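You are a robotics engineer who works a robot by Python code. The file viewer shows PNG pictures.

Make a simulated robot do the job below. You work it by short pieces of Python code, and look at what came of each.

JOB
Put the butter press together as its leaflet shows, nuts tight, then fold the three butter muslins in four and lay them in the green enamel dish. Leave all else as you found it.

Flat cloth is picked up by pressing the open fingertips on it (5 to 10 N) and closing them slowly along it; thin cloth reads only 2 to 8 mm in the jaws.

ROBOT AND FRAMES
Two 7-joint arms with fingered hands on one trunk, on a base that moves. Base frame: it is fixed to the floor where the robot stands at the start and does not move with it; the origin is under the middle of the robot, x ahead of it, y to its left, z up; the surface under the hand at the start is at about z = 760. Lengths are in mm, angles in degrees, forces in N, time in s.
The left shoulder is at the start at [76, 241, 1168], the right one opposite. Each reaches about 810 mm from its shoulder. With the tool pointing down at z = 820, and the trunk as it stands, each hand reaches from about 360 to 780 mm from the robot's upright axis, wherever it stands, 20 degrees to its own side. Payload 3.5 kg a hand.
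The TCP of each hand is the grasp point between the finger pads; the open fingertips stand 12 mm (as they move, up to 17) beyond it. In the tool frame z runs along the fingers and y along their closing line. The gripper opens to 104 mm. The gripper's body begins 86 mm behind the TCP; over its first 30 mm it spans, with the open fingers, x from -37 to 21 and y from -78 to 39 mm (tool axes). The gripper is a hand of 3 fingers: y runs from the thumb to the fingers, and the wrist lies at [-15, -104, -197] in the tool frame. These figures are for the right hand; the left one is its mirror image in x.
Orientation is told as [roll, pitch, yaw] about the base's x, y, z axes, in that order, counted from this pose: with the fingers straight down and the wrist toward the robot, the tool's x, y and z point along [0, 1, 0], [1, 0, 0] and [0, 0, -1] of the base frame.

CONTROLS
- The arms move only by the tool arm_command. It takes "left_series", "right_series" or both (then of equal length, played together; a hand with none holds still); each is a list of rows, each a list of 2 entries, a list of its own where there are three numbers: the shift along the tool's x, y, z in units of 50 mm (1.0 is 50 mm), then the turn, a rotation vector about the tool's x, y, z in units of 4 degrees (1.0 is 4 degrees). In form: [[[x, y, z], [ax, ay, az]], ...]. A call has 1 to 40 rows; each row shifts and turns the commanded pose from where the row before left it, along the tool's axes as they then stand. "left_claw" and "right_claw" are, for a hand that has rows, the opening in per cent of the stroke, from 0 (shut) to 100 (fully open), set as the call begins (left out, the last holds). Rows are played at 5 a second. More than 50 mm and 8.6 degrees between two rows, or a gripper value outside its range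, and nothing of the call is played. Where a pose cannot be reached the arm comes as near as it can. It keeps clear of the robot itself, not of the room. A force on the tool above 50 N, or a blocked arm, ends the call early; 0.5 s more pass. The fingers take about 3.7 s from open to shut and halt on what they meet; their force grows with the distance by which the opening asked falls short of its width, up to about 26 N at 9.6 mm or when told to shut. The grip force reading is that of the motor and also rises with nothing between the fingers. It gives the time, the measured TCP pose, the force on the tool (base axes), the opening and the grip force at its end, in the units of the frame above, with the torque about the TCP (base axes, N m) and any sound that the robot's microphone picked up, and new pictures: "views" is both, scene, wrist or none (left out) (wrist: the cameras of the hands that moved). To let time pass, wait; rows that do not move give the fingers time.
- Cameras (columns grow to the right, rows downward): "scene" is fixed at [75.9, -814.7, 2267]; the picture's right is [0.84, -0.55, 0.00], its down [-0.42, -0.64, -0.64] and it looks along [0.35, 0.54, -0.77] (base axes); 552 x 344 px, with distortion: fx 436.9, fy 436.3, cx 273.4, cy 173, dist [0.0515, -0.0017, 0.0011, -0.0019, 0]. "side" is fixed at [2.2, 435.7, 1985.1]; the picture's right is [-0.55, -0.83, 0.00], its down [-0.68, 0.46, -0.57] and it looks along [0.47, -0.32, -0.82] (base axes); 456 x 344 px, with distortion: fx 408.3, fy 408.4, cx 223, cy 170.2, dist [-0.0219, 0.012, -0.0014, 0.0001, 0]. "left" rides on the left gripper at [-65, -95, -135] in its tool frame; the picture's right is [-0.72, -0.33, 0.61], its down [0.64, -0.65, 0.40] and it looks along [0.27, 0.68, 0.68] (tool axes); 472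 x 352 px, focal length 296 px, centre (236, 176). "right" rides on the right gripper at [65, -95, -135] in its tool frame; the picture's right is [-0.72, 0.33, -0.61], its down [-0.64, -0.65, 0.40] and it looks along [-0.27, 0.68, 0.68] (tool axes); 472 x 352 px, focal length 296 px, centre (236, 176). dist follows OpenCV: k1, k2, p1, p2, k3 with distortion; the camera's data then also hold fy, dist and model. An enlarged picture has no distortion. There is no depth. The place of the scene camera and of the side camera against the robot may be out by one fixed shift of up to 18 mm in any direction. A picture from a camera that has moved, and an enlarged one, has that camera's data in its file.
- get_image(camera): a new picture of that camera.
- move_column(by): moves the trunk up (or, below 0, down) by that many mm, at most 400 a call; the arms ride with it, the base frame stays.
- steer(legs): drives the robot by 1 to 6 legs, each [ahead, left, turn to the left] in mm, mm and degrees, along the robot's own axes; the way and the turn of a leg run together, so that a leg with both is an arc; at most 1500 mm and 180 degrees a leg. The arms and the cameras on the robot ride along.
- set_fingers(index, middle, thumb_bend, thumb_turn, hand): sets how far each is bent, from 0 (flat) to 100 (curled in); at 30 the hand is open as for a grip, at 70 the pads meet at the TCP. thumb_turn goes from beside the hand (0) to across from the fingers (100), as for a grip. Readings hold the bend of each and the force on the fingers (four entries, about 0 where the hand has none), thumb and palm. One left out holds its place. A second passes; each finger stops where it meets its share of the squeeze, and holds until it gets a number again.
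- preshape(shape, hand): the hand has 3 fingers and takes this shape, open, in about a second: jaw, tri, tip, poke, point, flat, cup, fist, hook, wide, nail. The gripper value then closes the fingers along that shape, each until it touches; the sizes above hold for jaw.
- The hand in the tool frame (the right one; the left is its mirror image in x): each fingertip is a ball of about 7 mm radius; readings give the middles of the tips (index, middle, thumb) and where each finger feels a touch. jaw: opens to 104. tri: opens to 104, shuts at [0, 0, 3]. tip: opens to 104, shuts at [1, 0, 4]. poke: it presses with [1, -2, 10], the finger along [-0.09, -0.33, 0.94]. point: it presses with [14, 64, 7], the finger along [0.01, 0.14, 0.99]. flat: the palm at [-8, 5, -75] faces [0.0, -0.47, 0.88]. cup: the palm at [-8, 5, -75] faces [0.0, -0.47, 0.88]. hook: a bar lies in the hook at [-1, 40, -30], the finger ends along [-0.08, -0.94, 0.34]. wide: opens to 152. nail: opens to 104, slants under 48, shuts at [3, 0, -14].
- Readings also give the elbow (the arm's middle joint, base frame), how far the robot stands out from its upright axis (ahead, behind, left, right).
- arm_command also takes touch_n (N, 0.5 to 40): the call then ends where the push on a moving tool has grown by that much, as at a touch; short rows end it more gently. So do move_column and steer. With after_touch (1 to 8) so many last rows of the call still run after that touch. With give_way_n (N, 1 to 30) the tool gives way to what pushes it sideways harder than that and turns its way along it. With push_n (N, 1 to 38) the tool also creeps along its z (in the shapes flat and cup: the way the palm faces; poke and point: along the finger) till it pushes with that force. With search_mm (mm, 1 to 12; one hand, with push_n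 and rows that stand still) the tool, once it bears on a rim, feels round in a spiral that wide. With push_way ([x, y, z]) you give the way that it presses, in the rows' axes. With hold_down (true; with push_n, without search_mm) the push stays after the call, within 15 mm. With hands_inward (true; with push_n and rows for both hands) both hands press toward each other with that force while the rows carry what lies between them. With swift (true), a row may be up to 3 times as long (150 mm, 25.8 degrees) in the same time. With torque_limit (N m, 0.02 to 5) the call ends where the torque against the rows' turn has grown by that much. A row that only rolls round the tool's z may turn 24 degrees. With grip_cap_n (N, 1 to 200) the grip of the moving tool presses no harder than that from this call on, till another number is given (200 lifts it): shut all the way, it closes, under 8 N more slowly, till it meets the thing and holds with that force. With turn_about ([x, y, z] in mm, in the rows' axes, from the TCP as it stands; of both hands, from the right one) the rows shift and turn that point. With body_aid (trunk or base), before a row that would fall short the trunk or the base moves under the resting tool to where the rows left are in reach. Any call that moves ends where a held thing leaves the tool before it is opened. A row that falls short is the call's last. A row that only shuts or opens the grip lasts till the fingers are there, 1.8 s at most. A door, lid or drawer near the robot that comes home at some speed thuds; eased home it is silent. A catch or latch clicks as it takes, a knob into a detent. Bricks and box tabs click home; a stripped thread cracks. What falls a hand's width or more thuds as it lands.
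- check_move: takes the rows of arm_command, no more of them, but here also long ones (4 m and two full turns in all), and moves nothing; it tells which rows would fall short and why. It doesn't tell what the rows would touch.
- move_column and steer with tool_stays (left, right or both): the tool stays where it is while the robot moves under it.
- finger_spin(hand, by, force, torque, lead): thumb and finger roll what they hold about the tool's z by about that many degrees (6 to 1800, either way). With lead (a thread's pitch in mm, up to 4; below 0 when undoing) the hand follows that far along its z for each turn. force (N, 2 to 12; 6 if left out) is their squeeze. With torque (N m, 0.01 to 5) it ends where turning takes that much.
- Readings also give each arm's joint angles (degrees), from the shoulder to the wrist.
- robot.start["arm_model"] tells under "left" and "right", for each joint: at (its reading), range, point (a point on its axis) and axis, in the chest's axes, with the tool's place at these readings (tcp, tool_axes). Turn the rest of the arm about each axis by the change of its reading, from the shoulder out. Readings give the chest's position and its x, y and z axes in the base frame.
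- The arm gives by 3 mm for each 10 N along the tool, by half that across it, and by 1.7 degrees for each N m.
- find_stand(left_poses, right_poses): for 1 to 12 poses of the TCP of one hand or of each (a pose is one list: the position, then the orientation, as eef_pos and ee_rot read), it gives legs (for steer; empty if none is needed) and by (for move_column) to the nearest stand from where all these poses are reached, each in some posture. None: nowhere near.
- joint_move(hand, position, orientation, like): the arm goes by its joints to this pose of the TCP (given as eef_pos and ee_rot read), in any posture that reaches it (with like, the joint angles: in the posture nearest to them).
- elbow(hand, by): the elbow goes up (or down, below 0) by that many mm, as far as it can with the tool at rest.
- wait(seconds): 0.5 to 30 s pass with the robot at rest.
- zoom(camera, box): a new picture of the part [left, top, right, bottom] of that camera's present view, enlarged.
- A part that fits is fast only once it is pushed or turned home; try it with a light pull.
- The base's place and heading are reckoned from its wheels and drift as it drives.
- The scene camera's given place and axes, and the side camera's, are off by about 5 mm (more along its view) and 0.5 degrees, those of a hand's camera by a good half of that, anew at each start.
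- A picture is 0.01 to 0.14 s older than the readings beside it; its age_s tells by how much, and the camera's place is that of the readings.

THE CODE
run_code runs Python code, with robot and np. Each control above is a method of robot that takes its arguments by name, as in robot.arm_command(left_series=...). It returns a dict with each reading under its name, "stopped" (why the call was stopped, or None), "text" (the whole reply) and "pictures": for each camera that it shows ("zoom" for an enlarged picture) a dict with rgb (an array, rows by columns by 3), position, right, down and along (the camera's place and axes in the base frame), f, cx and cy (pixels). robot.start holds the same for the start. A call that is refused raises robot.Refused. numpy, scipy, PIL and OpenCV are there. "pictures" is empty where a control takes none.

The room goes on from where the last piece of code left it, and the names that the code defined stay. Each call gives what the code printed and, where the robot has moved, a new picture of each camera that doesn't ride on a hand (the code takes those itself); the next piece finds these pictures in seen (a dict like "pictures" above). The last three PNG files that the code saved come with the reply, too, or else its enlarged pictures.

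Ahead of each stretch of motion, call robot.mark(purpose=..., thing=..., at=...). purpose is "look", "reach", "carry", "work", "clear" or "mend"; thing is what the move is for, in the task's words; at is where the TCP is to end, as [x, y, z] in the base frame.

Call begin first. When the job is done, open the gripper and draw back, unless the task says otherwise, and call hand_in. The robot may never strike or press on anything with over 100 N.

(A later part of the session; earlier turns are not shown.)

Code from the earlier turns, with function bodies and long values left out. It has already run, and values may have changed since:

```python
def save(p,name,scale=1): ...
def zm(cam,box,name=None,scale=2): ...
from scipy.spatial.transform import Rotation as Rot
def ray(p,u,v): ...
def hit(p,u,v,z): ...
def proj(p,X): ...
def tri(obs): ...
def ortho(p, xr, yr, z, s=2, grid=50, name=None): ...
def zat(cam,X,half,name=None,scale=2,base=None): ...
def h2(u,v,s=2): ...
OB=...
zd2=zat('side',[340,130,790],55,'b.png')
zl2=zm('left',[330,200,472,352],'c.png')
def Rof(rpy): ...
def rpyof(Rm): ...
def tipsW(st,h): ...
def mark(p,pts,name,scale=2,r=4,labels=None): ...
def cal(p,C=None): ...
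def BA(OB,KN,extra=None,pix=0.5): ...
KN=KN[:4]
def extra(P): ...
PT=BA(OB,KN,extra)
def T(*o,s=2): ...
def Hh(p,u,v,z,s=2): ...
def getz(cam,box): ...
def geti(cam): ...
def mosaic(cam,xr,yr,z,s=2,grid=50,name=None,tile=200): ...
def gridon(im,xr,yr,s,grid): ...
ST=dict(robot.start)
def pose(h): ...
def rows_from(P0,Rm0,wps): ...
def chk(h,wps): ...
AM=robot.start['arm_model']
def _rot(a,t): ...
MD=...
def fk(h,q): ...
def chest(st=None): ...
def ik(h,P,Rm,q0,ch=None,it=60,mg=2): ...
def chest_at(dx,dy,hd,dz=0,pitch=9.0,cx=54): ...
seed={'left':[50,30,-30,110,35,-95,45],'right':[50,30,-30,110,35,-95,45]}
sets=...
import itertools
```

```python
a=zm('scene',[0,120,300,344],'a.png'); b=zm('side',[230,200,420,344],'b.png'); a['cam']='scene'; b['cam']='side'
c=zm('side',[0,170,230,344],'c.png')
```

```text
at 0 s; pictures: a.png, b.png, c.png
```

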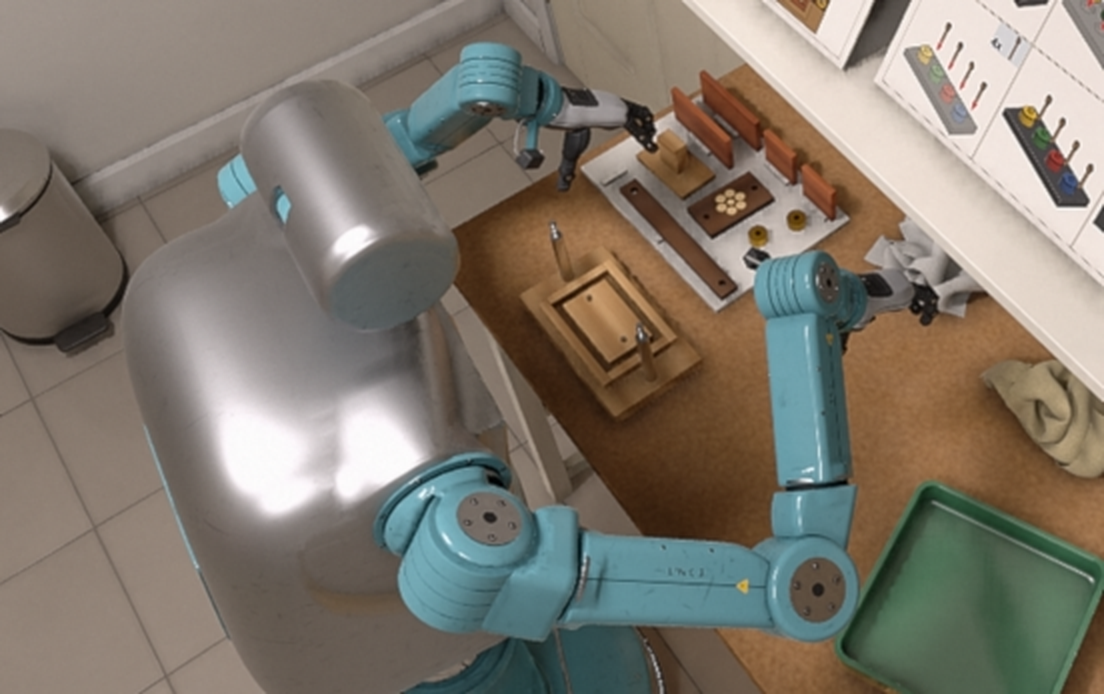

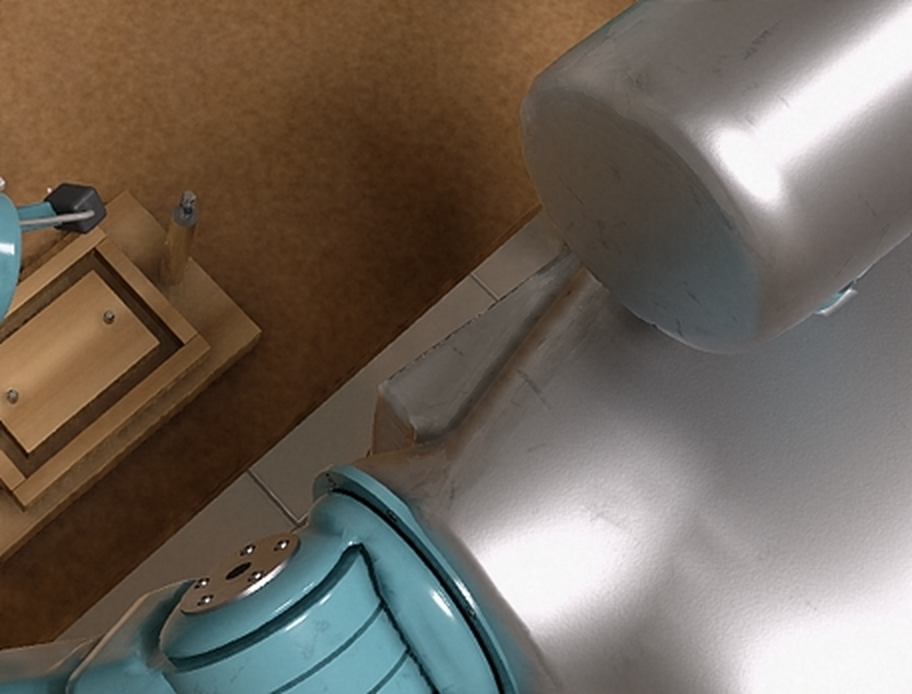

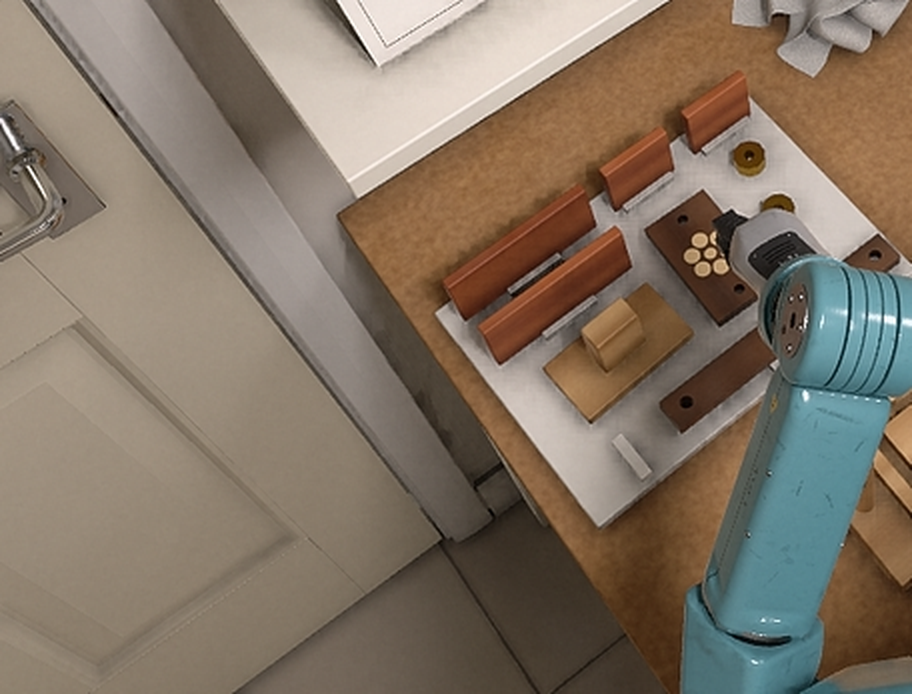

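```python
print('leg foot',Hh(a,565,500,0),'leg top',Hh(a,452,290,735))
print('wall left',Hh(a,100,215,0),Hh(a,500,25,0),'bin',Hh(a,80,345,0))
th=np.radians(np.arange(0,360,8))
pts=[[240*np.cos(t),240*np.sin(t),z] for t in th for z in (250,)]+[[x,y,250] for x in(-240,240) for y in (-240,240)]
mark(cal(a),pts,'a.png',r=2)
q=getz('scene',[120,280,230,344]); save(q,'b.png',2)
```

```text
leg foot [246.  378.6   0. ] leg top [200.4 352.5 735. ]
wall left [-282.2 1492.3    0. ] [ 642.4 1552.1    0. ] bin [-395.4 1188.8    0. ]
at 0 s; pictures: a.png, b.png
```

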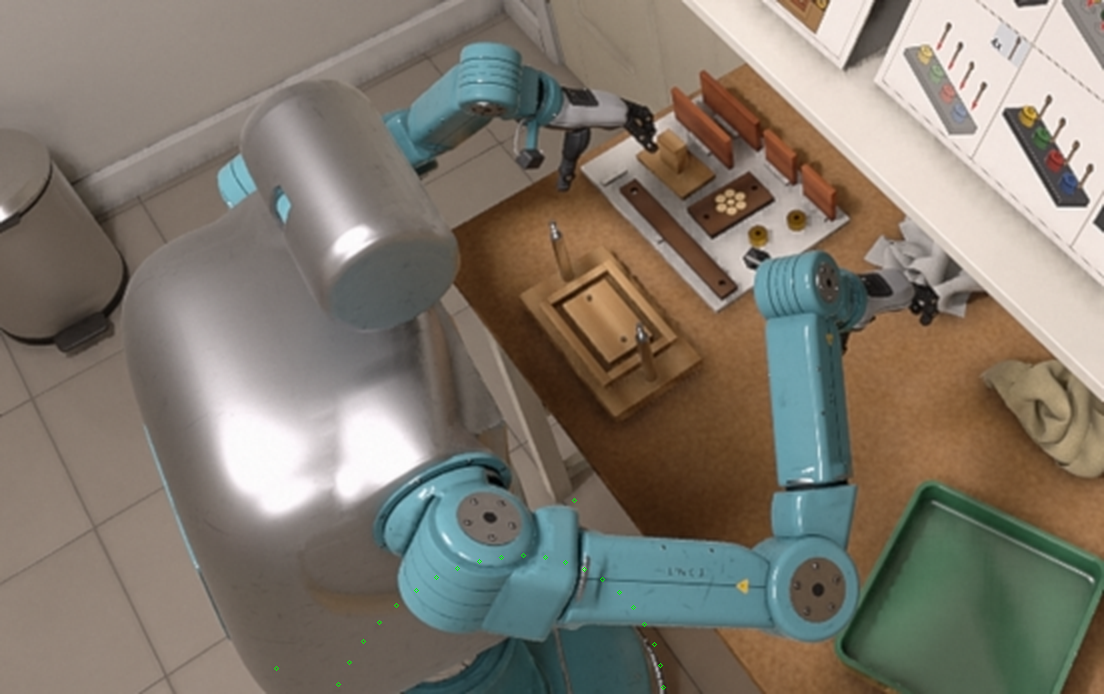

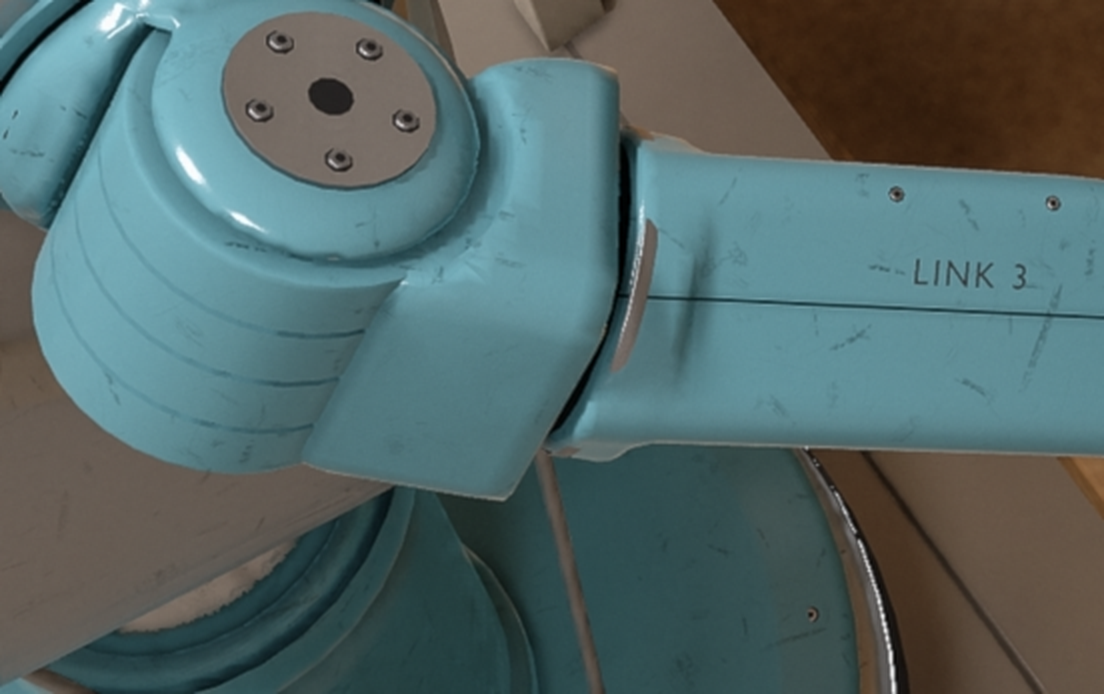

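```python
def RY(yaw,lean=0,pitch=0):
    # yaw about z; lean about the closing line (tool y): + leans the hand's body toward tool +x ; pitch about tool x: + moves the wrist back (toward -y tool)
    return Rof([0,0,yaw])@Rot.from_euler('y',-lean,degrees=True).as_matrix()@Rot.from_euler('x',-pitch,degrees=True).as_matrix()
print(RY(0,25)@np.array([15,-104,-197]),RY(0,0,20)@np.array([15,-104,-197]))
def chkb(h,wps,b):
    Rz=Rot.from_euler('z',-b[2],degrees=True).as_matrix(); o=np.array([b[0],b[1],0])
    P,Rm=pose(h); r=robot.check_move(**{h+'_series':rows_from(P,Rm,[(Rz@(np.array(q)-o),Rz@Rq) for q,Rq in wps])}); return r['text'].split('\n')[0][:170]
paths={'plate':[([573,242,850],RY(-85)),([573,242,781],RY(-85)),([573,242,850],RY(-85)),([450,153,850],RY(-20)),([342,153,830],RY(6)),([342,153,808],RY(6)),([342,153,850],RY(6))],
'sw1':[([670,193,870],RY(8,25)),([670,193,824],RY(8,25)),([670,193,880],RY(8,25)),([480,120,880],RY(-60,25)),([366,95,875],RY(-84,25)),([366,95,838],RY(-84,25))],
'sw2':[([660,276,870],RY(8,25)),([660,276,824],RY(8,25)),([660,276,880],RY(8,25)),([480,200,880],RY(-60,25)),([354,215,875],RY(-84,25)),([354,215,838],RY(-84,25))],
'lw':[([648,372,860],RY(7)),([648,372,824],RY(7)),([648,372,905],RY(7)),([420,153,910],RY(6)),([305,149,908],RY(6)),([305,149,838],RY(6))],
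'bar':[([482,226,850],RY(8)),([482,226,790],RY(8)),([440,180,915],RY(8)),([342,153,915],RY(6)),([342,153,888],RY(6))],
'nut':[([634,169,850],RY(-30)),([634,169,775],RY(-30)),([634,169,850],RY(-30)),([400,249,920],RY(-30)),([332,249,920],RY(-30)),([352,56,920],RY(-30))]}
for b in [(-80,0,0),(-60,60,0),(-80,60,0),(-100,60,0),(-80,120,0)]:
    print(b)
    for n,w in paths.items(): print('  ',n,chkb('left',w,b))
```

```text
[-104.    96.9  172.2] [-165.1   15.   149.5]
(-80, 0, 0)
   plate left hand would fall short: row 1, 2, 3 (row 1: the arm is stretched; short by 14.0 mm and 5.0 degrees; another posture of the arm reaches the last pose; with body_aid th
   sw1 every row is in reach
   sw2 left hand would fall short: row 2 (row 2: the arm is stretched; short by 6.0 mm and 0.0 degrees; another posture of the arm reaches the last pose; with body_aid the robot
   lw left hand would fall short: row 5 (row 5: joint 4, 6 at its end (1 is at the shoulder); short by 6.0 mm and 0.0 degrees; another posture of the arm reaches the last pose;
   bar every row is in reach
   nut left hand would fall short: row 2 (row 2: the arm is stretched; short by 13.0 mm and 0.0 degrees; another posture of the arm reaches the last pose; with body_aid the robo
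(-60, 60, 0)
   plate left hand would fall short: row 2, 3 (row 2: the arm is stretched; short by 42.0 mm and 0.0 degrees; another posture of the arm reaches the last pose; with body_aid the r
   sw1 every row is in reach
   sw2 every row is in reach
   lw every row is in reach
   bar every row is in reach
   nut every row is in reach
(-80, 60, 0)
   plate left hand would fall short: row 1, 2, 3 (row 1: the arm is stretched; short by 10.0 mm and 3.0 degrees; another posture of the arm reaches the last pose; with body_aid th
   sw1 every row is in reach
   sw2 every row is in reach
   lw every row is in reach
   bar every row is in reach
   nut left hand would fall short: row 2 (row 2: the arm is stretched; short by 25.0 mm and 0.0 degrees; another posture of the arm reaches the last pose; with body_aid the robo
(-100, 60, 0)
   plate left hand would fall short: row 1, 2, 3, 4 (row 1: the arm is stretched; short by 24.0 mm and 7.0 degrees; another posture of the arm reaches the last pose; with body_aid
   sw1 left hand would fall short: row 1, 2, 3 (row 1: the arm is stretched; short by 9.0 mm and 1.0 degrees; another posture of the arm reaches the last pose; with body_aid the
   sw2 left hand would fall short: row 2, 3 (row 2: the arm is stretched; short by 44.0 mm and 0.0 degrees; another posture of the arm reaches the last pose; with body_aid the r
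   lw left hand would fall short: row 2 (row 2: the arm is stretched; short by 24.0 mm and 0.0 degrees; another posture of the arm reaches the last pose; with body_aid the robo
   bar every row is in reach
   nut left hand would fall short: row 1, 2, 3 (row 1: the arm is stretched; short by 8.0 mm and 1.0 degrees; another posture of the arm reaches the last pose; with body_aid the
(-80, 120, 0)
   plate left hand would fall short: row 1, 2, 3 (row 1: the arm is stretched; short by 9.0 mm and 2.0 degrees; another posture of the arm reaches the last pose; with body_aid the
   sw1 left hand would fall short: row 2 (row 2: the arm is stretched; short by 20.0 mm and 0.0 degrees; another posture of the arm reaches the last pose; with body_aid the robo
   sw2 every row is in reach
   lw every row is in reach
   bar every row is in reach
   nut left hand would fall short: row 2, 3 (row 2: the arm is stretched; short by 65.0 mm and 0.0 degrees; another posture of the arm reaches the last pose; with body_aid the r
at 0 s; pictures: scene, side
```

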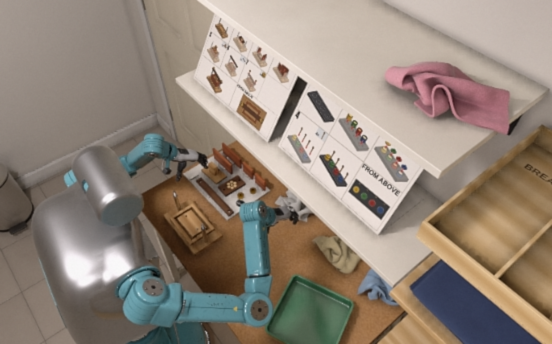

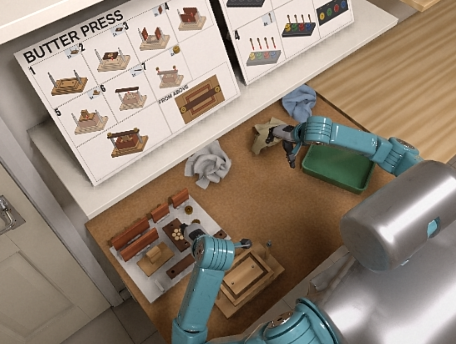

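```python
from scipy.spatial.transform import Slerp
from scipy.ndimage import gaussian_filter1d
def upd(r):
    for k,v in r.items():
        if k not in('pictures','text'): ST[k]=v
    for c,p in r.get('pictures',{}).items(): p['cam']=c
    return r
def show(r,hs=('left',)):
    print('t',r['t'],'stopped:',r['stopped'])
    for h in hs: print(h,'pos',r[h+'_eef_pos'],'rot',r[h+'_ee_rot'],'F',r[h+'_ft_force'],'T',r[h+'_ft_torque'],'gap',r[h+'_finger_gap'],'gf',r[h+'_finger_force'],'tips',r[h+'_fingertips'],'ff',r[h+'_finger forces'],'q',r[h+'_joint angles'])
    known=tuple(k+':' for k in robot.start.keys())
    ex=[l for l in r['text'].split('\n') if not l.startswith(known)]
    print(' | '.join(ex))
def dense(P0,Rm0,wps,v,w,rnd):
    Ps=[np.array(P0,float)]+[np.array(q,float) for q,_ in wps]; Rs=Rot.from_matrix([Rm0]+[r for _,r in wps])
    vs=v if np.ndim(v) else [v]*len(wps)
    c=[0]
    for i in range(len(wps)): c.append(c[-1]+max(np.linalg.norm(Ps[i+1]-Ps[i])/vs[i],np.degrees((Rs[i].inv()*Rs[i+1]).magnitude())/w,1e-3))
    return np.array(c),np.array(Ps),Rs
def sample(c,Ps,Rs,n,rnd):
    # time runs in rows; smoothing rounds corners and eases both ends
    pad=2*rnd; t=np.linspace(-pad,c[-1]+pad,400); tc=np.clip(t,0,c[-1])
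    P=np.stack([np.interp(tc,c,Ps[:,k]) for k in range(3)],1); Q=Slerp(c,Rs)(tc).as_quat()
    for i in range(1,len(Q)):
        if Q[i]@Q[i-1]<0: Q[i]=-Q[i]
    if rnd>0:
        sg=rnd/(t[1]-t[0]); P=gaussian_filter1d(P,sg,axis=0,mode='nearest',truncate=2); Q=gaussian_filter1d(Q,sg,axis=0,mode='nearest',truncate=2)
    idx=np.linspace(0,399,n+1)[1:]; out=[]
    for i in idx:
        a=int(min(i,398)); f=i-a; out.append((P[a]*(1-f)+P[a+1]*f,Rot.from_quat(Q[a]*(1-f)+Q[a+1]*f).as_matrix()))
    out[-1]=(Ps[-1],Rs[-1].as_matrix()); return out
def plan(h,wps,v=40,w=7.5,rnd=0.6,n=None):
    P,Rm=pose(h); wps=[(q,Rm if r is None else r) for q,r in wps]
    c,Ps,Rs=dense(P,Rm,wps,v,w,rnd); n=n or int(np.ceil(c[-1]+4*rnd))
    return rows_from(P,Rm,sample(c,Ps,Rs,n,rnd))
Z=[[0.,0.,0.],[0.,0.,0.]]
def go(h,wps,claw=None,v=40,w=7.5,rnd=0.6,hold=0,check=True,n=None,**kw):
    rows=plan(h,wps,v,w,rnd,n)+[Z]*hold
    if check:
        t=robot.check_move(**{h+'_series':rows})['text']
        if not t.startswith('every row'): print('CHECK:',t.split('\n')[0]); return None
    a={h+'_series':rows}
    if claw is not None: a[h+'_claw']=float(claw)
    r=upd(robot.arm_command(**a,**kw)); show(r,(h,)); return r
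def rel(h,d,n=1,claw=None,hold=0,rv=(0,0,0),**kw):
    P,Rm=pose(h); rows=rows_from(P,Rm,[(P+np.array(d,float)*(i+1)/n,Rot.from_rotvec(np.radians(rv)*(i+1)/n).as_matrix()@Rm) for i in range(n)])+[Z]*hold
    a={h+'_series':rows}
    if claw is not None: a[h+'_claw']=float(claw)
    r=upd(robot.arm_command(**a,**kw)); show(r,(h,)); return r
def grip(h,claw,n=1,**kw):
    r=upd(robot.arm_command(**{h+'_series':[Z]*n,h+'_claw':float(claw)},**kw)); show(r,(h,)); return r
robot.mark(purpose='reach',thing='pattern plate of the butter press',at=[571,242,788])
r=go('left',[([520,246,900],RY(-55)),([571,242,835],RY(-84.7))],claw=67)
l1=geti('left'); save(l1,'a.png',2)
```

```text
t 3.1 stopped: None
left pos [570.2, 241.5, 834.8] rot [-0.3, -0.1, -84.9] F [-0.6, 0.1, 0.0] T [-0.01, -0.08, 0.04] gap 70.7 gf 0.1 tips [[-5.8, 41.7, 3.6], [11.3, 42.3, 4.0], [0.0, -41.9, 3.2]] ff [0.0, 0.0, 0.1, 0.0, 0.0, 0.0] q [58.7, 28.9, -31.3, 60.7, 77.9, -88.5, -73.2]
left joints allow a turn about the tool's z of: [30.0, -220.0]
at 3 s; pictures: scene, side, a.png
```

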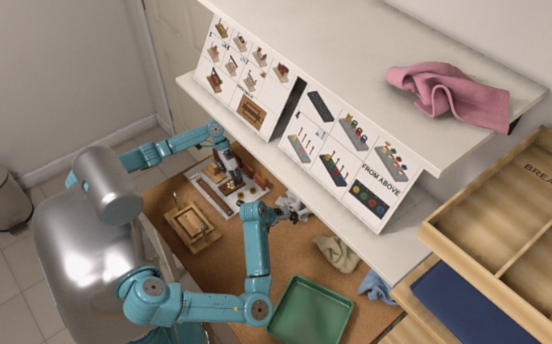

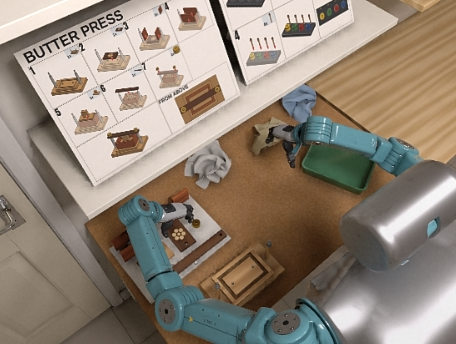

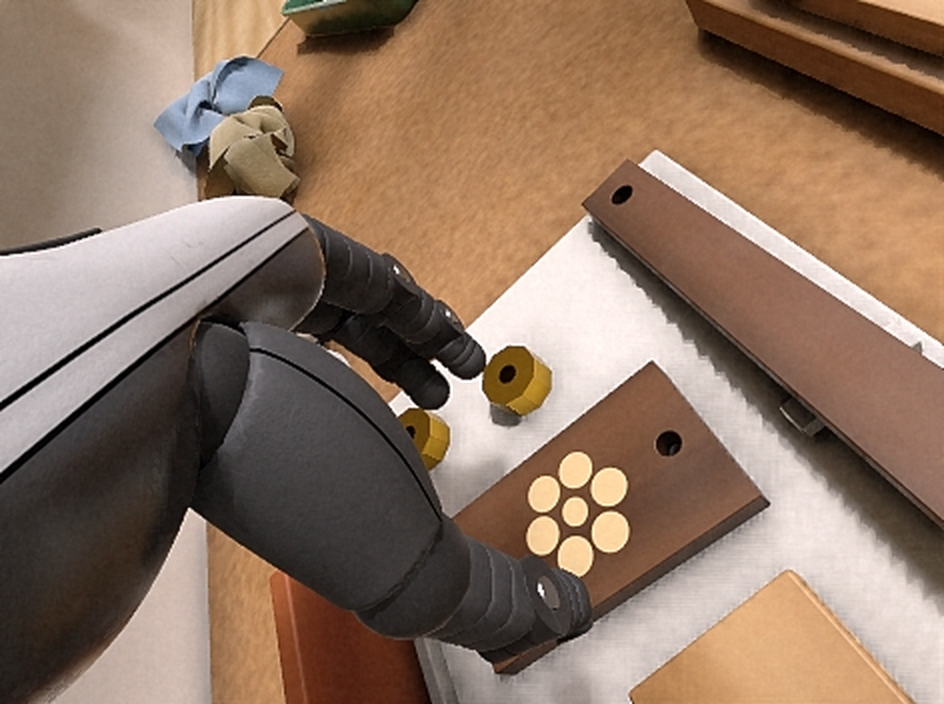

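```python
zl4=getz('left',[220,60,420,300]); save(zl4,'a.png',2)
zd6=zat('side',[342,153,830],48,'b.png'); zd6['cam']='side'
zs6=zat('scene',[342,165,830],50,'c.png'); zs6['cam']='scene'
for n in ('flower','ph_near','nut_near','bh_r','pp_nl','pp_nr'): print(n,(proj(cal(zl4),PT[n])+.5)*2-.5)
```

```text
flower [403.8 577.7]
ph_near [539.5 477.4]
nut_near [304.2 375.7]
bh_r [472.4 111.9]
pp_nl [672.5 553.4]
pp_nr [515.9 352. ]
at 3 s; pictures: a.png, b.png, c.png
```

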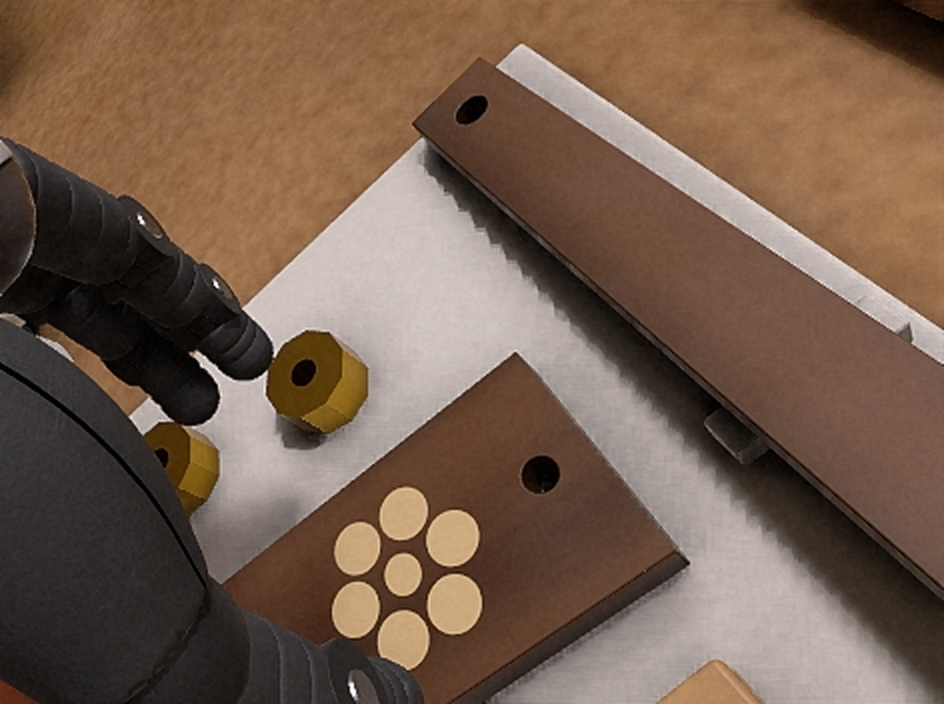

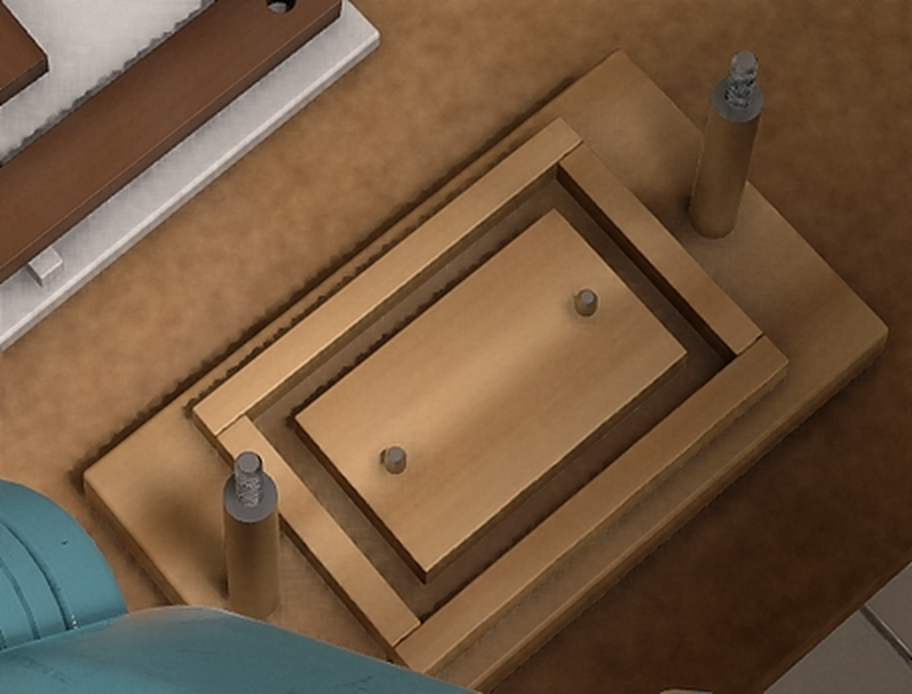

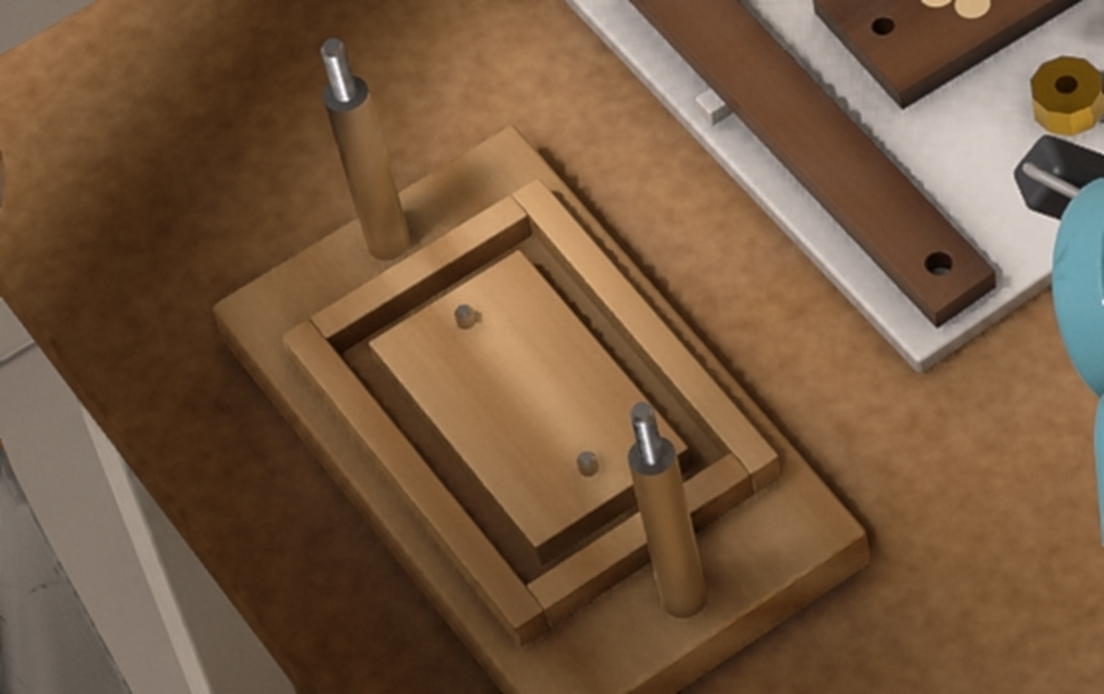

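```python
OB['flower'].append((zl4,402.5,574)); OB['ph_near'].append((zl4,540,474.5)); OB['nut_near'].append((zl4,303.5,372.5)); OB['bh_r'].append((zl4,471.5,109.5)); OB['pp_nr'].append((zl4,516,351)); OB['tray_nr'].append((zl4,521,43))
OB['postL']=[(zd6,248,461),(zs6,332,45)]; OB['postR']+=[(zd6,744,61),(zs6,643,410)]
OB['shL']=[(zd6,250,496),(zs6,346,92)]; OB['shR']=[(zd6,738,98),(zs6,651,455)]
OB['pinL']+=[(zd6,395,455),(zs6,463,311)]; OB['pinR']+=[(zd6,587,297),(zs6,587,458)]
OB['isl_fl']+=[(zd6,295,417),(zs6,520,250)]; OB['isl_fr']+=[(zd6,556,209)]; OB['isl_nr']+=[(zd6,686,354),(zs6,537,548)]; OB['isl_nl']+=[(zd6,427,572),(zs6,369,344)]
for k in ('hd_nr','pl_nr'): OB[k]=OB[k][:2]
PT=BA(OB,KN,extra)
for n,X in PT.items(): print(n,X,[float(np.round(np.linalg.norm(proj(cal(p),X)-h2(u,v)),1)) for p,u,v in OB[n]])
```

```text
rms 0.6556352596555015 shift [ 9.   3.9 -6.6]
{'scene': [6.44, -2.2, 17.86, -0.49, 0.29, 0.17], 'side': [-7.96, -0.71, 6.55, -0.09, -0.14, 0.09], 'left': [-0.54, 1.02, 2.45, -0.16, 0.02, -0.23], 'right': [2.0, -1.3, -2.37, 0.11, 0.03, 0.07]}
ph_far [612.  245.3 782.1] [0.2, 0.5, 0.3]
ph_near [532.3 237.9 782.1] [0.3, 0.3, 0.3, 0.2]
flower [572.1 241.6 782.7] [0.4, 0.4, 0.3, 0.3]
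nut_far [632.8 168.7 784.3] [0.5, 0.5, 0.3]
nut_near [575.7 174.2 784.4] [0.1, 0.2, 0.1]
bh_l [467.3 321.8 797.2] [0.1, 0.1, 0.1]
bh_r [495.3 130.6 783.9] [0.5, 0.3, 0.5, 0.7, 0.7, 0.2]
g1 [681.   74.7 761. ] [0.1, 0.1, 0.3, 0.1]
g2 [771.7 105.5 760.8] [0.1, 0.0, 0.1]
g3 [840.2 -84.1 761.3] [0.2, 0.2]
g4 [738.  -75.  760.6] [0.4, 0.5, 0.1]
pinL [337.6 192.6 805.5] [0.7, 0.4, 0.7, 0.5, 0.8]
pinR [346.  112.7 805.7] [0.3, 0.5, 0.2, 0.3]
postR [352.1  56.4 904.1] [0.5, 0.5, 0.4, 0.4]
isl_fl [367.1 209.6 798. ] [0.8, 0.9, 0.6, 0.7]
isl_fr [378.1 101.2 798.1] [0.0, 0.2, 0.1]
isl_nr [316.   95.  797.2] [0.7, 0.4, 0.4, 0.1]
isl_nl [304.  203.2 798.1] [0.3, 0.2, 0.0, 0.2]
base_fl [392.9 271.8 783.5] [0.6, 0.3]
base_fr [417.1  45.9 782.6] [0.6, 0.7]
tray_nr [471.6 106.2 770.5] [1.1, 0.6, 0.3]
sw1_a [672.3 205.2 834.2] [0.6, 1.1]
sw1_b [681.7 144.9 833.9] [0.5, 0.1, 0.5]
sw2_a [662.7 288.2 832.7] [0.6, 0.9]
sw2_b [671.4 227.  833.1] [0.1, 0.3, 0.1]
lw1_b [611.3 300.2 833.8] [0.7, 1.0]
lw1_a [594.3 428.2 833. ] [0.4, 0.5]
lw2_b [660.5 307.5 834. ] [0.6, 0.9]
lw2_a [644.  435.6 830.6] [0.2, 0.2]
pl_nl [503.1 388.8 780.5] [0.3, 0.4]
pl_nr [522.6 287.5 777.7] [0.6, 0.9]
pl_fr [580.2 298.2 778.3] [0.4, 0.2, 0.6]
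hd_fl [547.8 364.7 832.3] [0.5, 0.6]
hd_fr [554.7 326.4 832.5] [0.3, 0.4]
hd_nr [536.1 323.5 831.1] [0.7, 1.0]
hd_nl [528.6 361.8 831.1] [0.3, 0.3]
pp_fl [622.9 275.7 780.3] [0.2, 0.2, 0.3]
pp_fr [627.7 217.1 781.3] [0.2, 0.6, 0.7]
pp_nl [517.3 265.9 781. ] [0.3, 0.4, 0.8]
pp_nr [522.  206.7 781.8] [0.4, 0.5, 0.1]
postL [331.6 248.9 904.8] [0.2, 0.2]
shL [331.3 249.1 876.7] [0.4, 0.5]
shR [351.4  56.3 877.8] [0.2, 0.2]
at 3 s; pictures: none, as the robot has not moved
```

```python
r=go('left',[([571.5,241.6,790],RY(-84.7))],v=20,rnd=.4)
r=go('left',[([571.5,241.6,781.5],RY(-84.7))],v=5,rnd=0,touch_n=4)
l2=getz('left',[200,90,440,320]); save(l2,'a.png',2)
```

```text
t 4.4 stopped: None
left pos [572.2, 242.5, 790.1] rot [0.5, 0.0, -84.7] F [-0.5, -0.5, 0.2] T [0.09, -0.09, 0.03] gap 70.7 gf 0.0 tips [[-5.8, 41.7, 3.6], [11.3, 42.3, 4.0], [0.0, -41.9, 3.2]] ff [0.0, 0.1, 0.0, 0.0, 0.0, 0.0] q [56.7, 26.8, -31.7, 54.4, 76.5, -83.8, -79.4]
left joints allow a turn about the tool's z of: [20.0, -210.0]
t 5.2 stopped: None
left pos [571.6, 241.8, 781.7] rot [-0.2, -0.1, -84.7] F [-0.8, -0.2, 0.1] T [0.05, -0.12, 0.02] gap 70.7 gf 0.0 tips [[-5.8, 41.7, 3.6], [11.3, 42.3, 4.0], [0.0, -41.9, 3.2]] ff [0.0, 0.0, 0.0, 0.0, 0.0, 0.0] q [57.0, 25.8, -31.9, 51.8, 76.4, -83.5, -80.8]
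left joints allow a turn about the tool's z of: [20.0, -200.0]
at 5 s; pictures: scene, side, a.png
```

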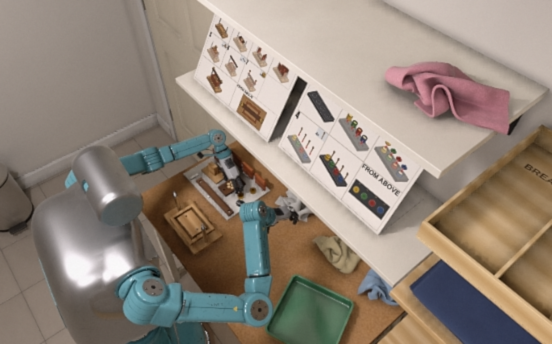

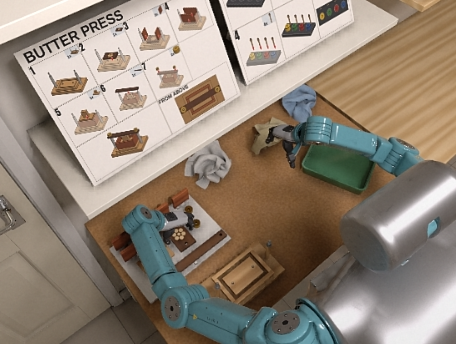

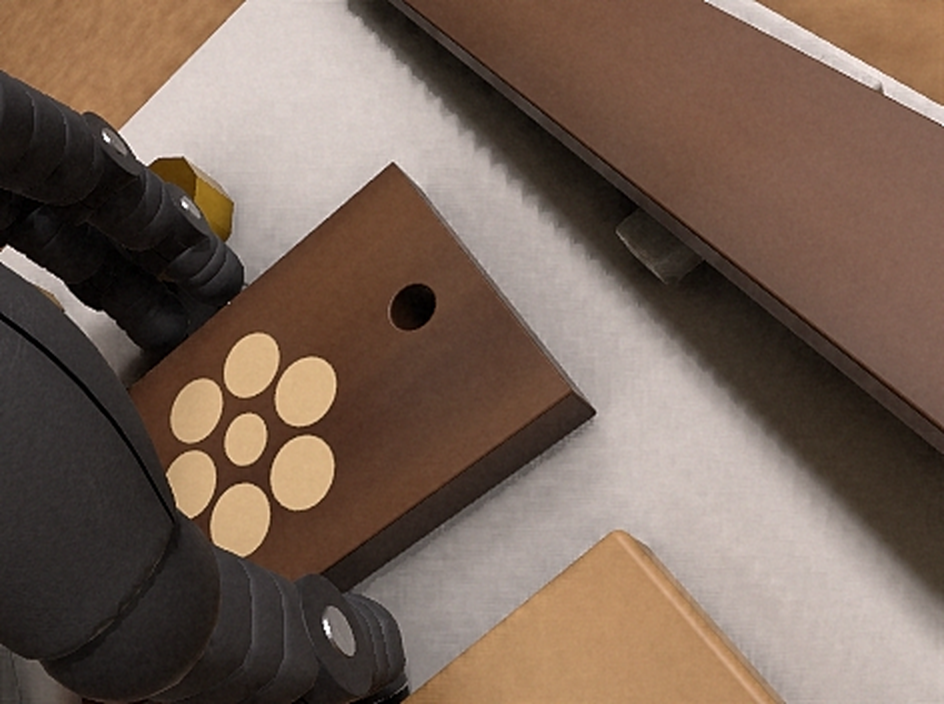

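```python
r=grip('left',0,n=2,grip_cap_n=16)
l3=getz('left',[200,90,440,320]); save(l3,'a.png',2)
```

```text
t 6.8 stopped: None
left pos [571.7, 241.8, 781.7] rot [-0.2, -0.1, -84.7] F [-1.0, -0.1, -0.2] T [0.03, -0.14, 0.03] gap 53.3 gf 16.0 tips [[-4.8, 33.8, 4.3], [11.0, 33.6, 3.8], [0.2, -36.1, 3.1]] ff [9.4, 6.3, 0.0, 0.0, 15.6, 0.0] q [57.0, 25.8, -31.9, 51.8, 76.4, -83.5, -80.8]
left_mean force: [-0.79, -0.1, -0.09] | left_touch: [[-4.5, 29.2, 4.0], [10.7, 29.5, 4.4], [-0.5, -31.4, 2.3]] | right_mean force: [0.59, 0.28, -0.17] | left joints allow a turn about the tool's z of: [20.0, -200.0]
at 7 s; pictures: scene, side, a.png
```

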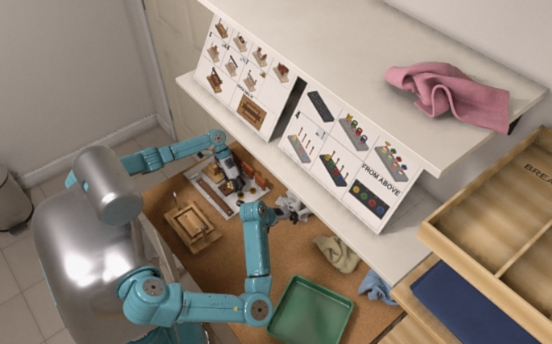

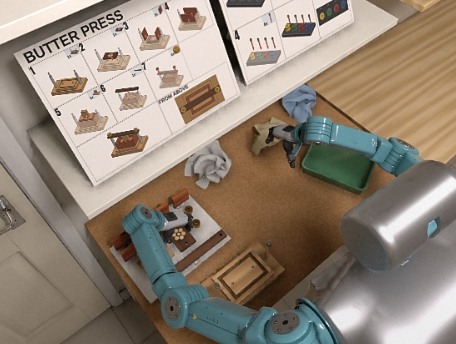

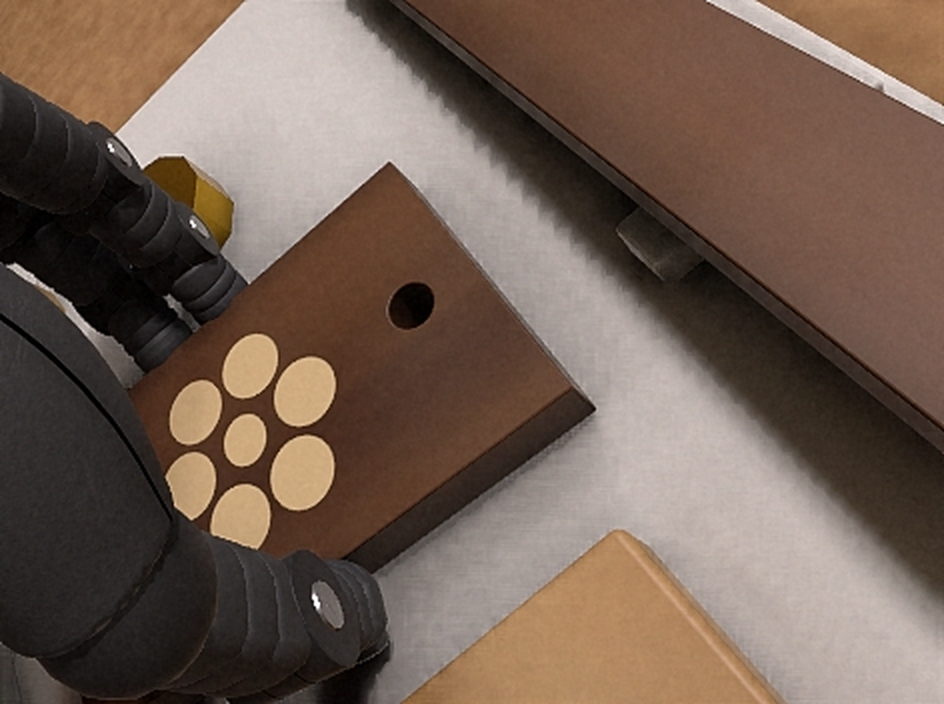

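```python
Pg,Rg=pose('left')
def inhand(X,P=None,Rm=None):
    if P is None: P,Rm=pose('left')
    return Rm.T@(np.array(X)-P)
plate_h={n:inhand(PT[n]) for n in ('flower','ph_near','ph_far')}
print(plate_h)
robot.mark(purpose='carry',thing='pattern plate of the butter press',at=[342,153,810])
r=go('left',[([571,241,815],RY(-84.7)),([530,170,860],RY(-40))])
r=upd(robot.steer(legs=[[-60,60,0]])); show(r); print(r['robot x, y, heading'],r['chest position'])
l4=geti('left'); save(l4,'a.png',2)
```

```text
{'flower': array([ 0.4,  0.2, -1. ]), 'ph_near': array([-39.6,   0.3,  -0.2]), 'ph_far': array([40.4,  0.3, -0.6])}
t 9.3 stopped: None
left pos [530.1, 169.5, 859.2] rot [0.4, -0.1, -40.1] F [-0.2, 0.0, -1.0] T [0.0, -0.04, -0.03] gap 52.9 gf 15.8 tips [[-3.9, 32.8, 4.4], [12.7, 34.2, 4.2], [0.2, -36.1, 3.1]] ff [9.1, 6.3, 0.0, 0.0, 15.4, 0.0] q [40.6, 31.1, -28.8, 105.1, 47.1, -78.4, -3.8]
left_touch: [[-5.2, 28.7, 4.1], [10.7, 28.7, 3.5], [-0.4, -30.9, 3.3]] | left joints allow a turn about the tool's z of: [160.0, -110.0]
t 10.8 stopped: None
left pos [473.1, 227.9, 859.0] rot [0.3, 0.1, -39.6] F [0.5, -0.1, -1.1] T [0.01, 0.03, -0.05] gap 52.7 gf 15.4 tips [[-5.8, 32.8, 3.4], [10.5, 33.9, 3.9], [0.2, -36.1, 3.1]] ff [9.0, 6.2, 0.0, 0.0, 15.3, 0.0] q [40.7, 31.0, -28.9, 105.0, 46.7, -78.6, -3.4]
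left_touch: [[-4.2, 28.8, 4.0], [10.6, 29.0, 4.1], [-0.6, -31.0, 2.8]]
[-55.6, 61.0, 0.1] [-0.8, 57.7, 1171.5]
at 11 s; pictures: scene, side, a.png
```

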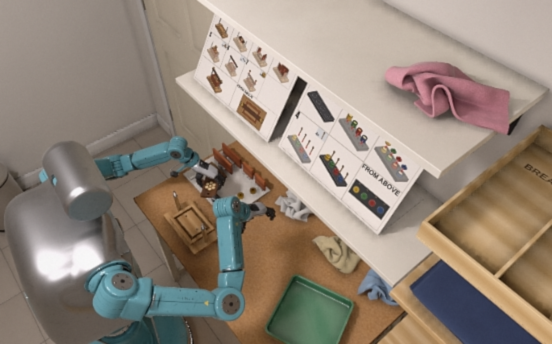

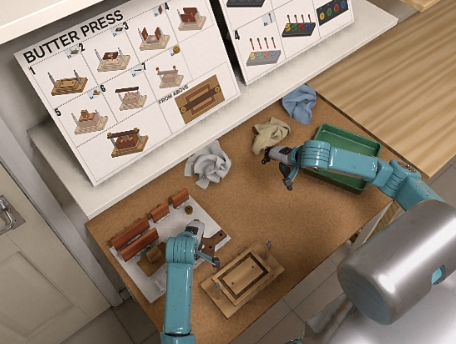

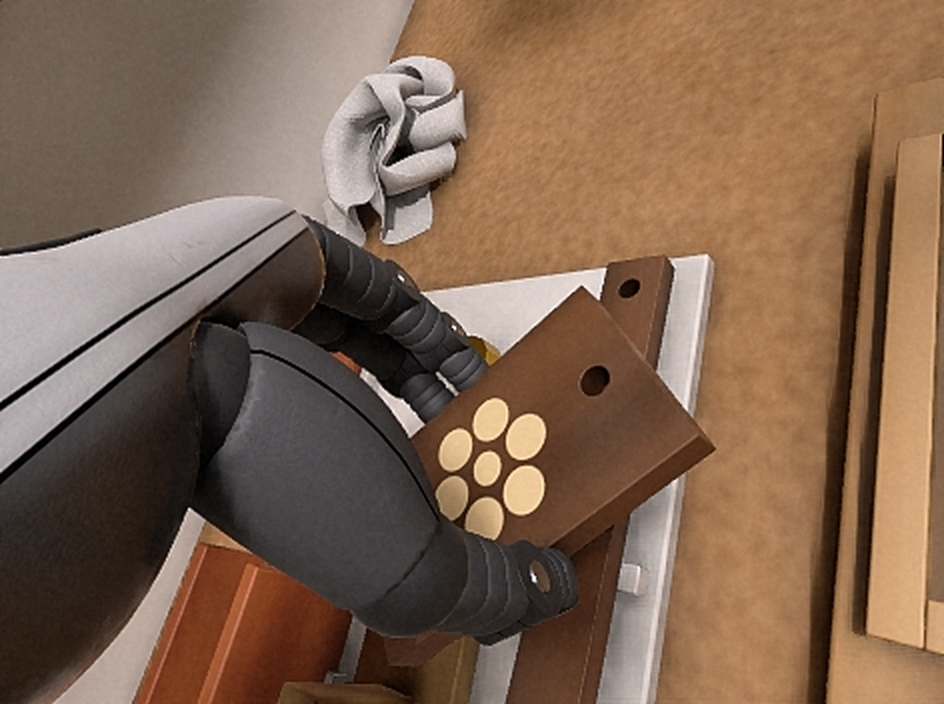

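```python
l5=getz('left',[200,90,440,320]); 
l6=getz('left',[280,30,472,175]); save(l6,'b.png',2); save(l5,'a.png',2)
for n in ('bh_r','tray_nr','base_fr'): print(n,(proj(cal(l6),PT[n])+.5)*2-.5)
print((proj(cal(l4),PT['g1'])+.5)*2-.5)
```

```text
bh_r [182.1 555.3]
tray_nr [371.7 472.8]
base_fr [788.3  90.5]
[431.5 227.9]
at 11 s; pictures: b.png, a.png
```

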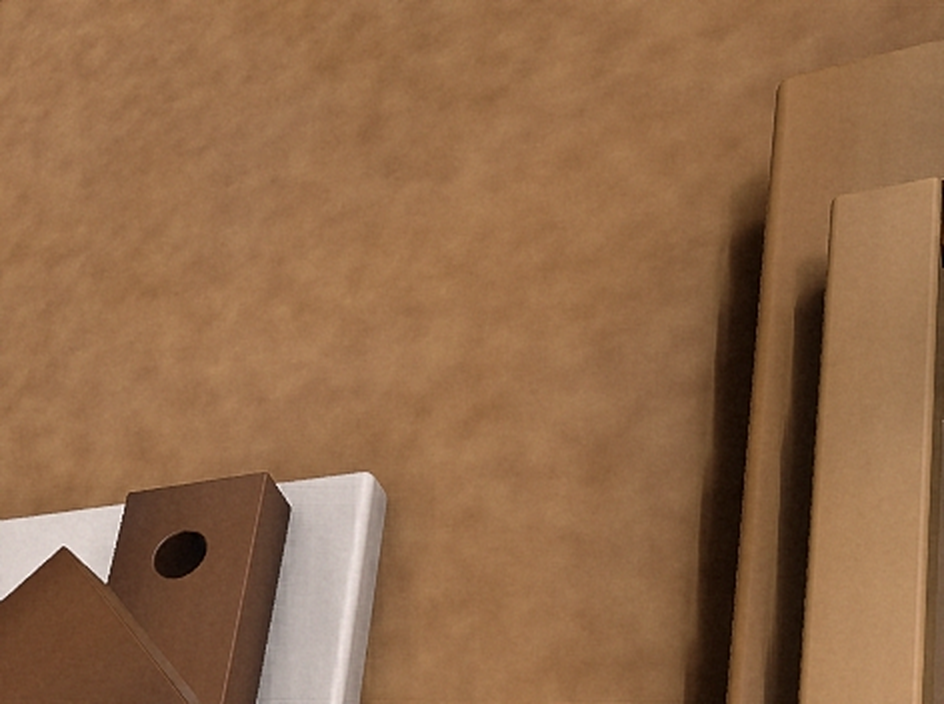

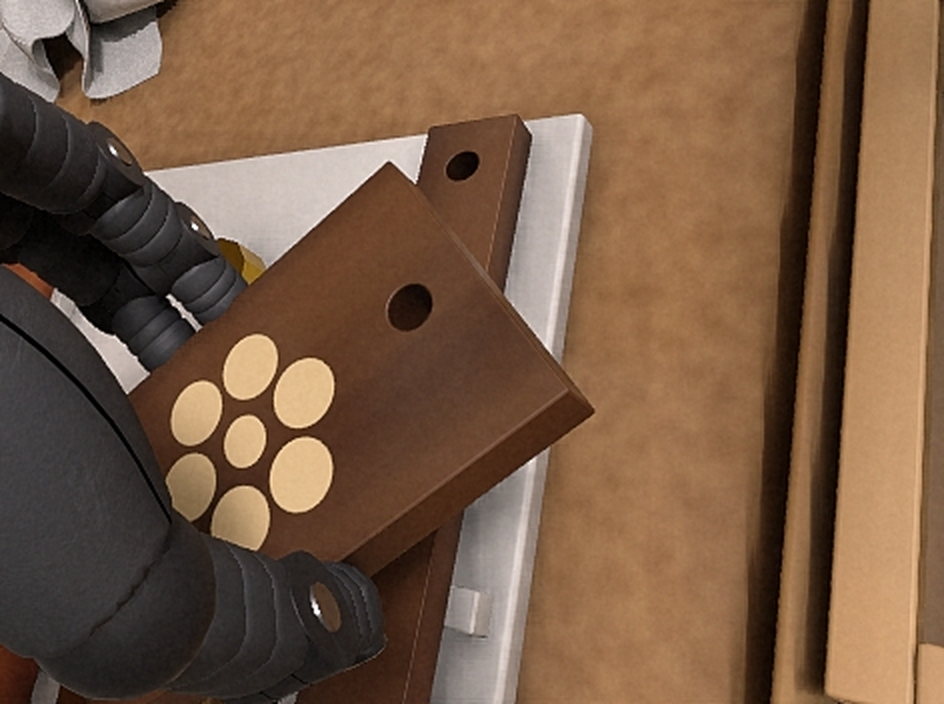

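```python
YB=6.05; CB=np.array([341.6,152.6,0]); ub=np.array([np.cos(np.radians(YB)),np.sin(np.radians(YB)),0]); vb=np.array([-ub[1],ub[0],0]); ez=np.array([0,0,1.])
def B(u,v,z): return CB+u*ub+v*vb+z*ez
r=go('left',[([420,160,855],RY(-5)),(B(10,0,842),RY(YB)),(B(0,0,826),RY(YB))],v=[40,35,15])
l7=getz('left',[200,70,472,330]); save(l7,'a.png',2)
for n in ('isl_fr','isl_nr','pinR','shR','postR'): print(n,(proj(cal(l7),PT[n])+.5)*2-.5)
zs7=zat('scene',[342,165,830],46,'b.png'); zs7['cam']='scene'
```

```text
t 13.3 stopped: None
left pos [341.2, 153.0, 825.8] rot [0.1, 0.0, 5.7] F [-0.3, 0.0, -0.5] T [0.02, -0.07, -0.02] gap 52.7 gf 15.9 tips [[-5.8, 32.8, 3.4], [10.5, 33.9, 3.9], [0.2, -36.1, 3.1]] ff [9.3, 6.1, 0.0, 0.0, 15.5, 0.0] q [22.0, 15.9, -46.4, 130.1, -9.7, -104.9, 50.4]
left_touch: [[-6.5, 29.3, 4.1], [10.3, 29.0, 4.1], [0.3, -31.5, 3.5]] | left joints allow a turn about the tool's z of: [270.0, -30.0]
isl_fr [515.7 238.4]
isl_nr [679.8 438.5]
pinR [518.2 353.4]
shR [618.6 -80.5]
postR [ 536.8 -244.4]
at 13 s; pictures: scene, side, a.png, b.png
```

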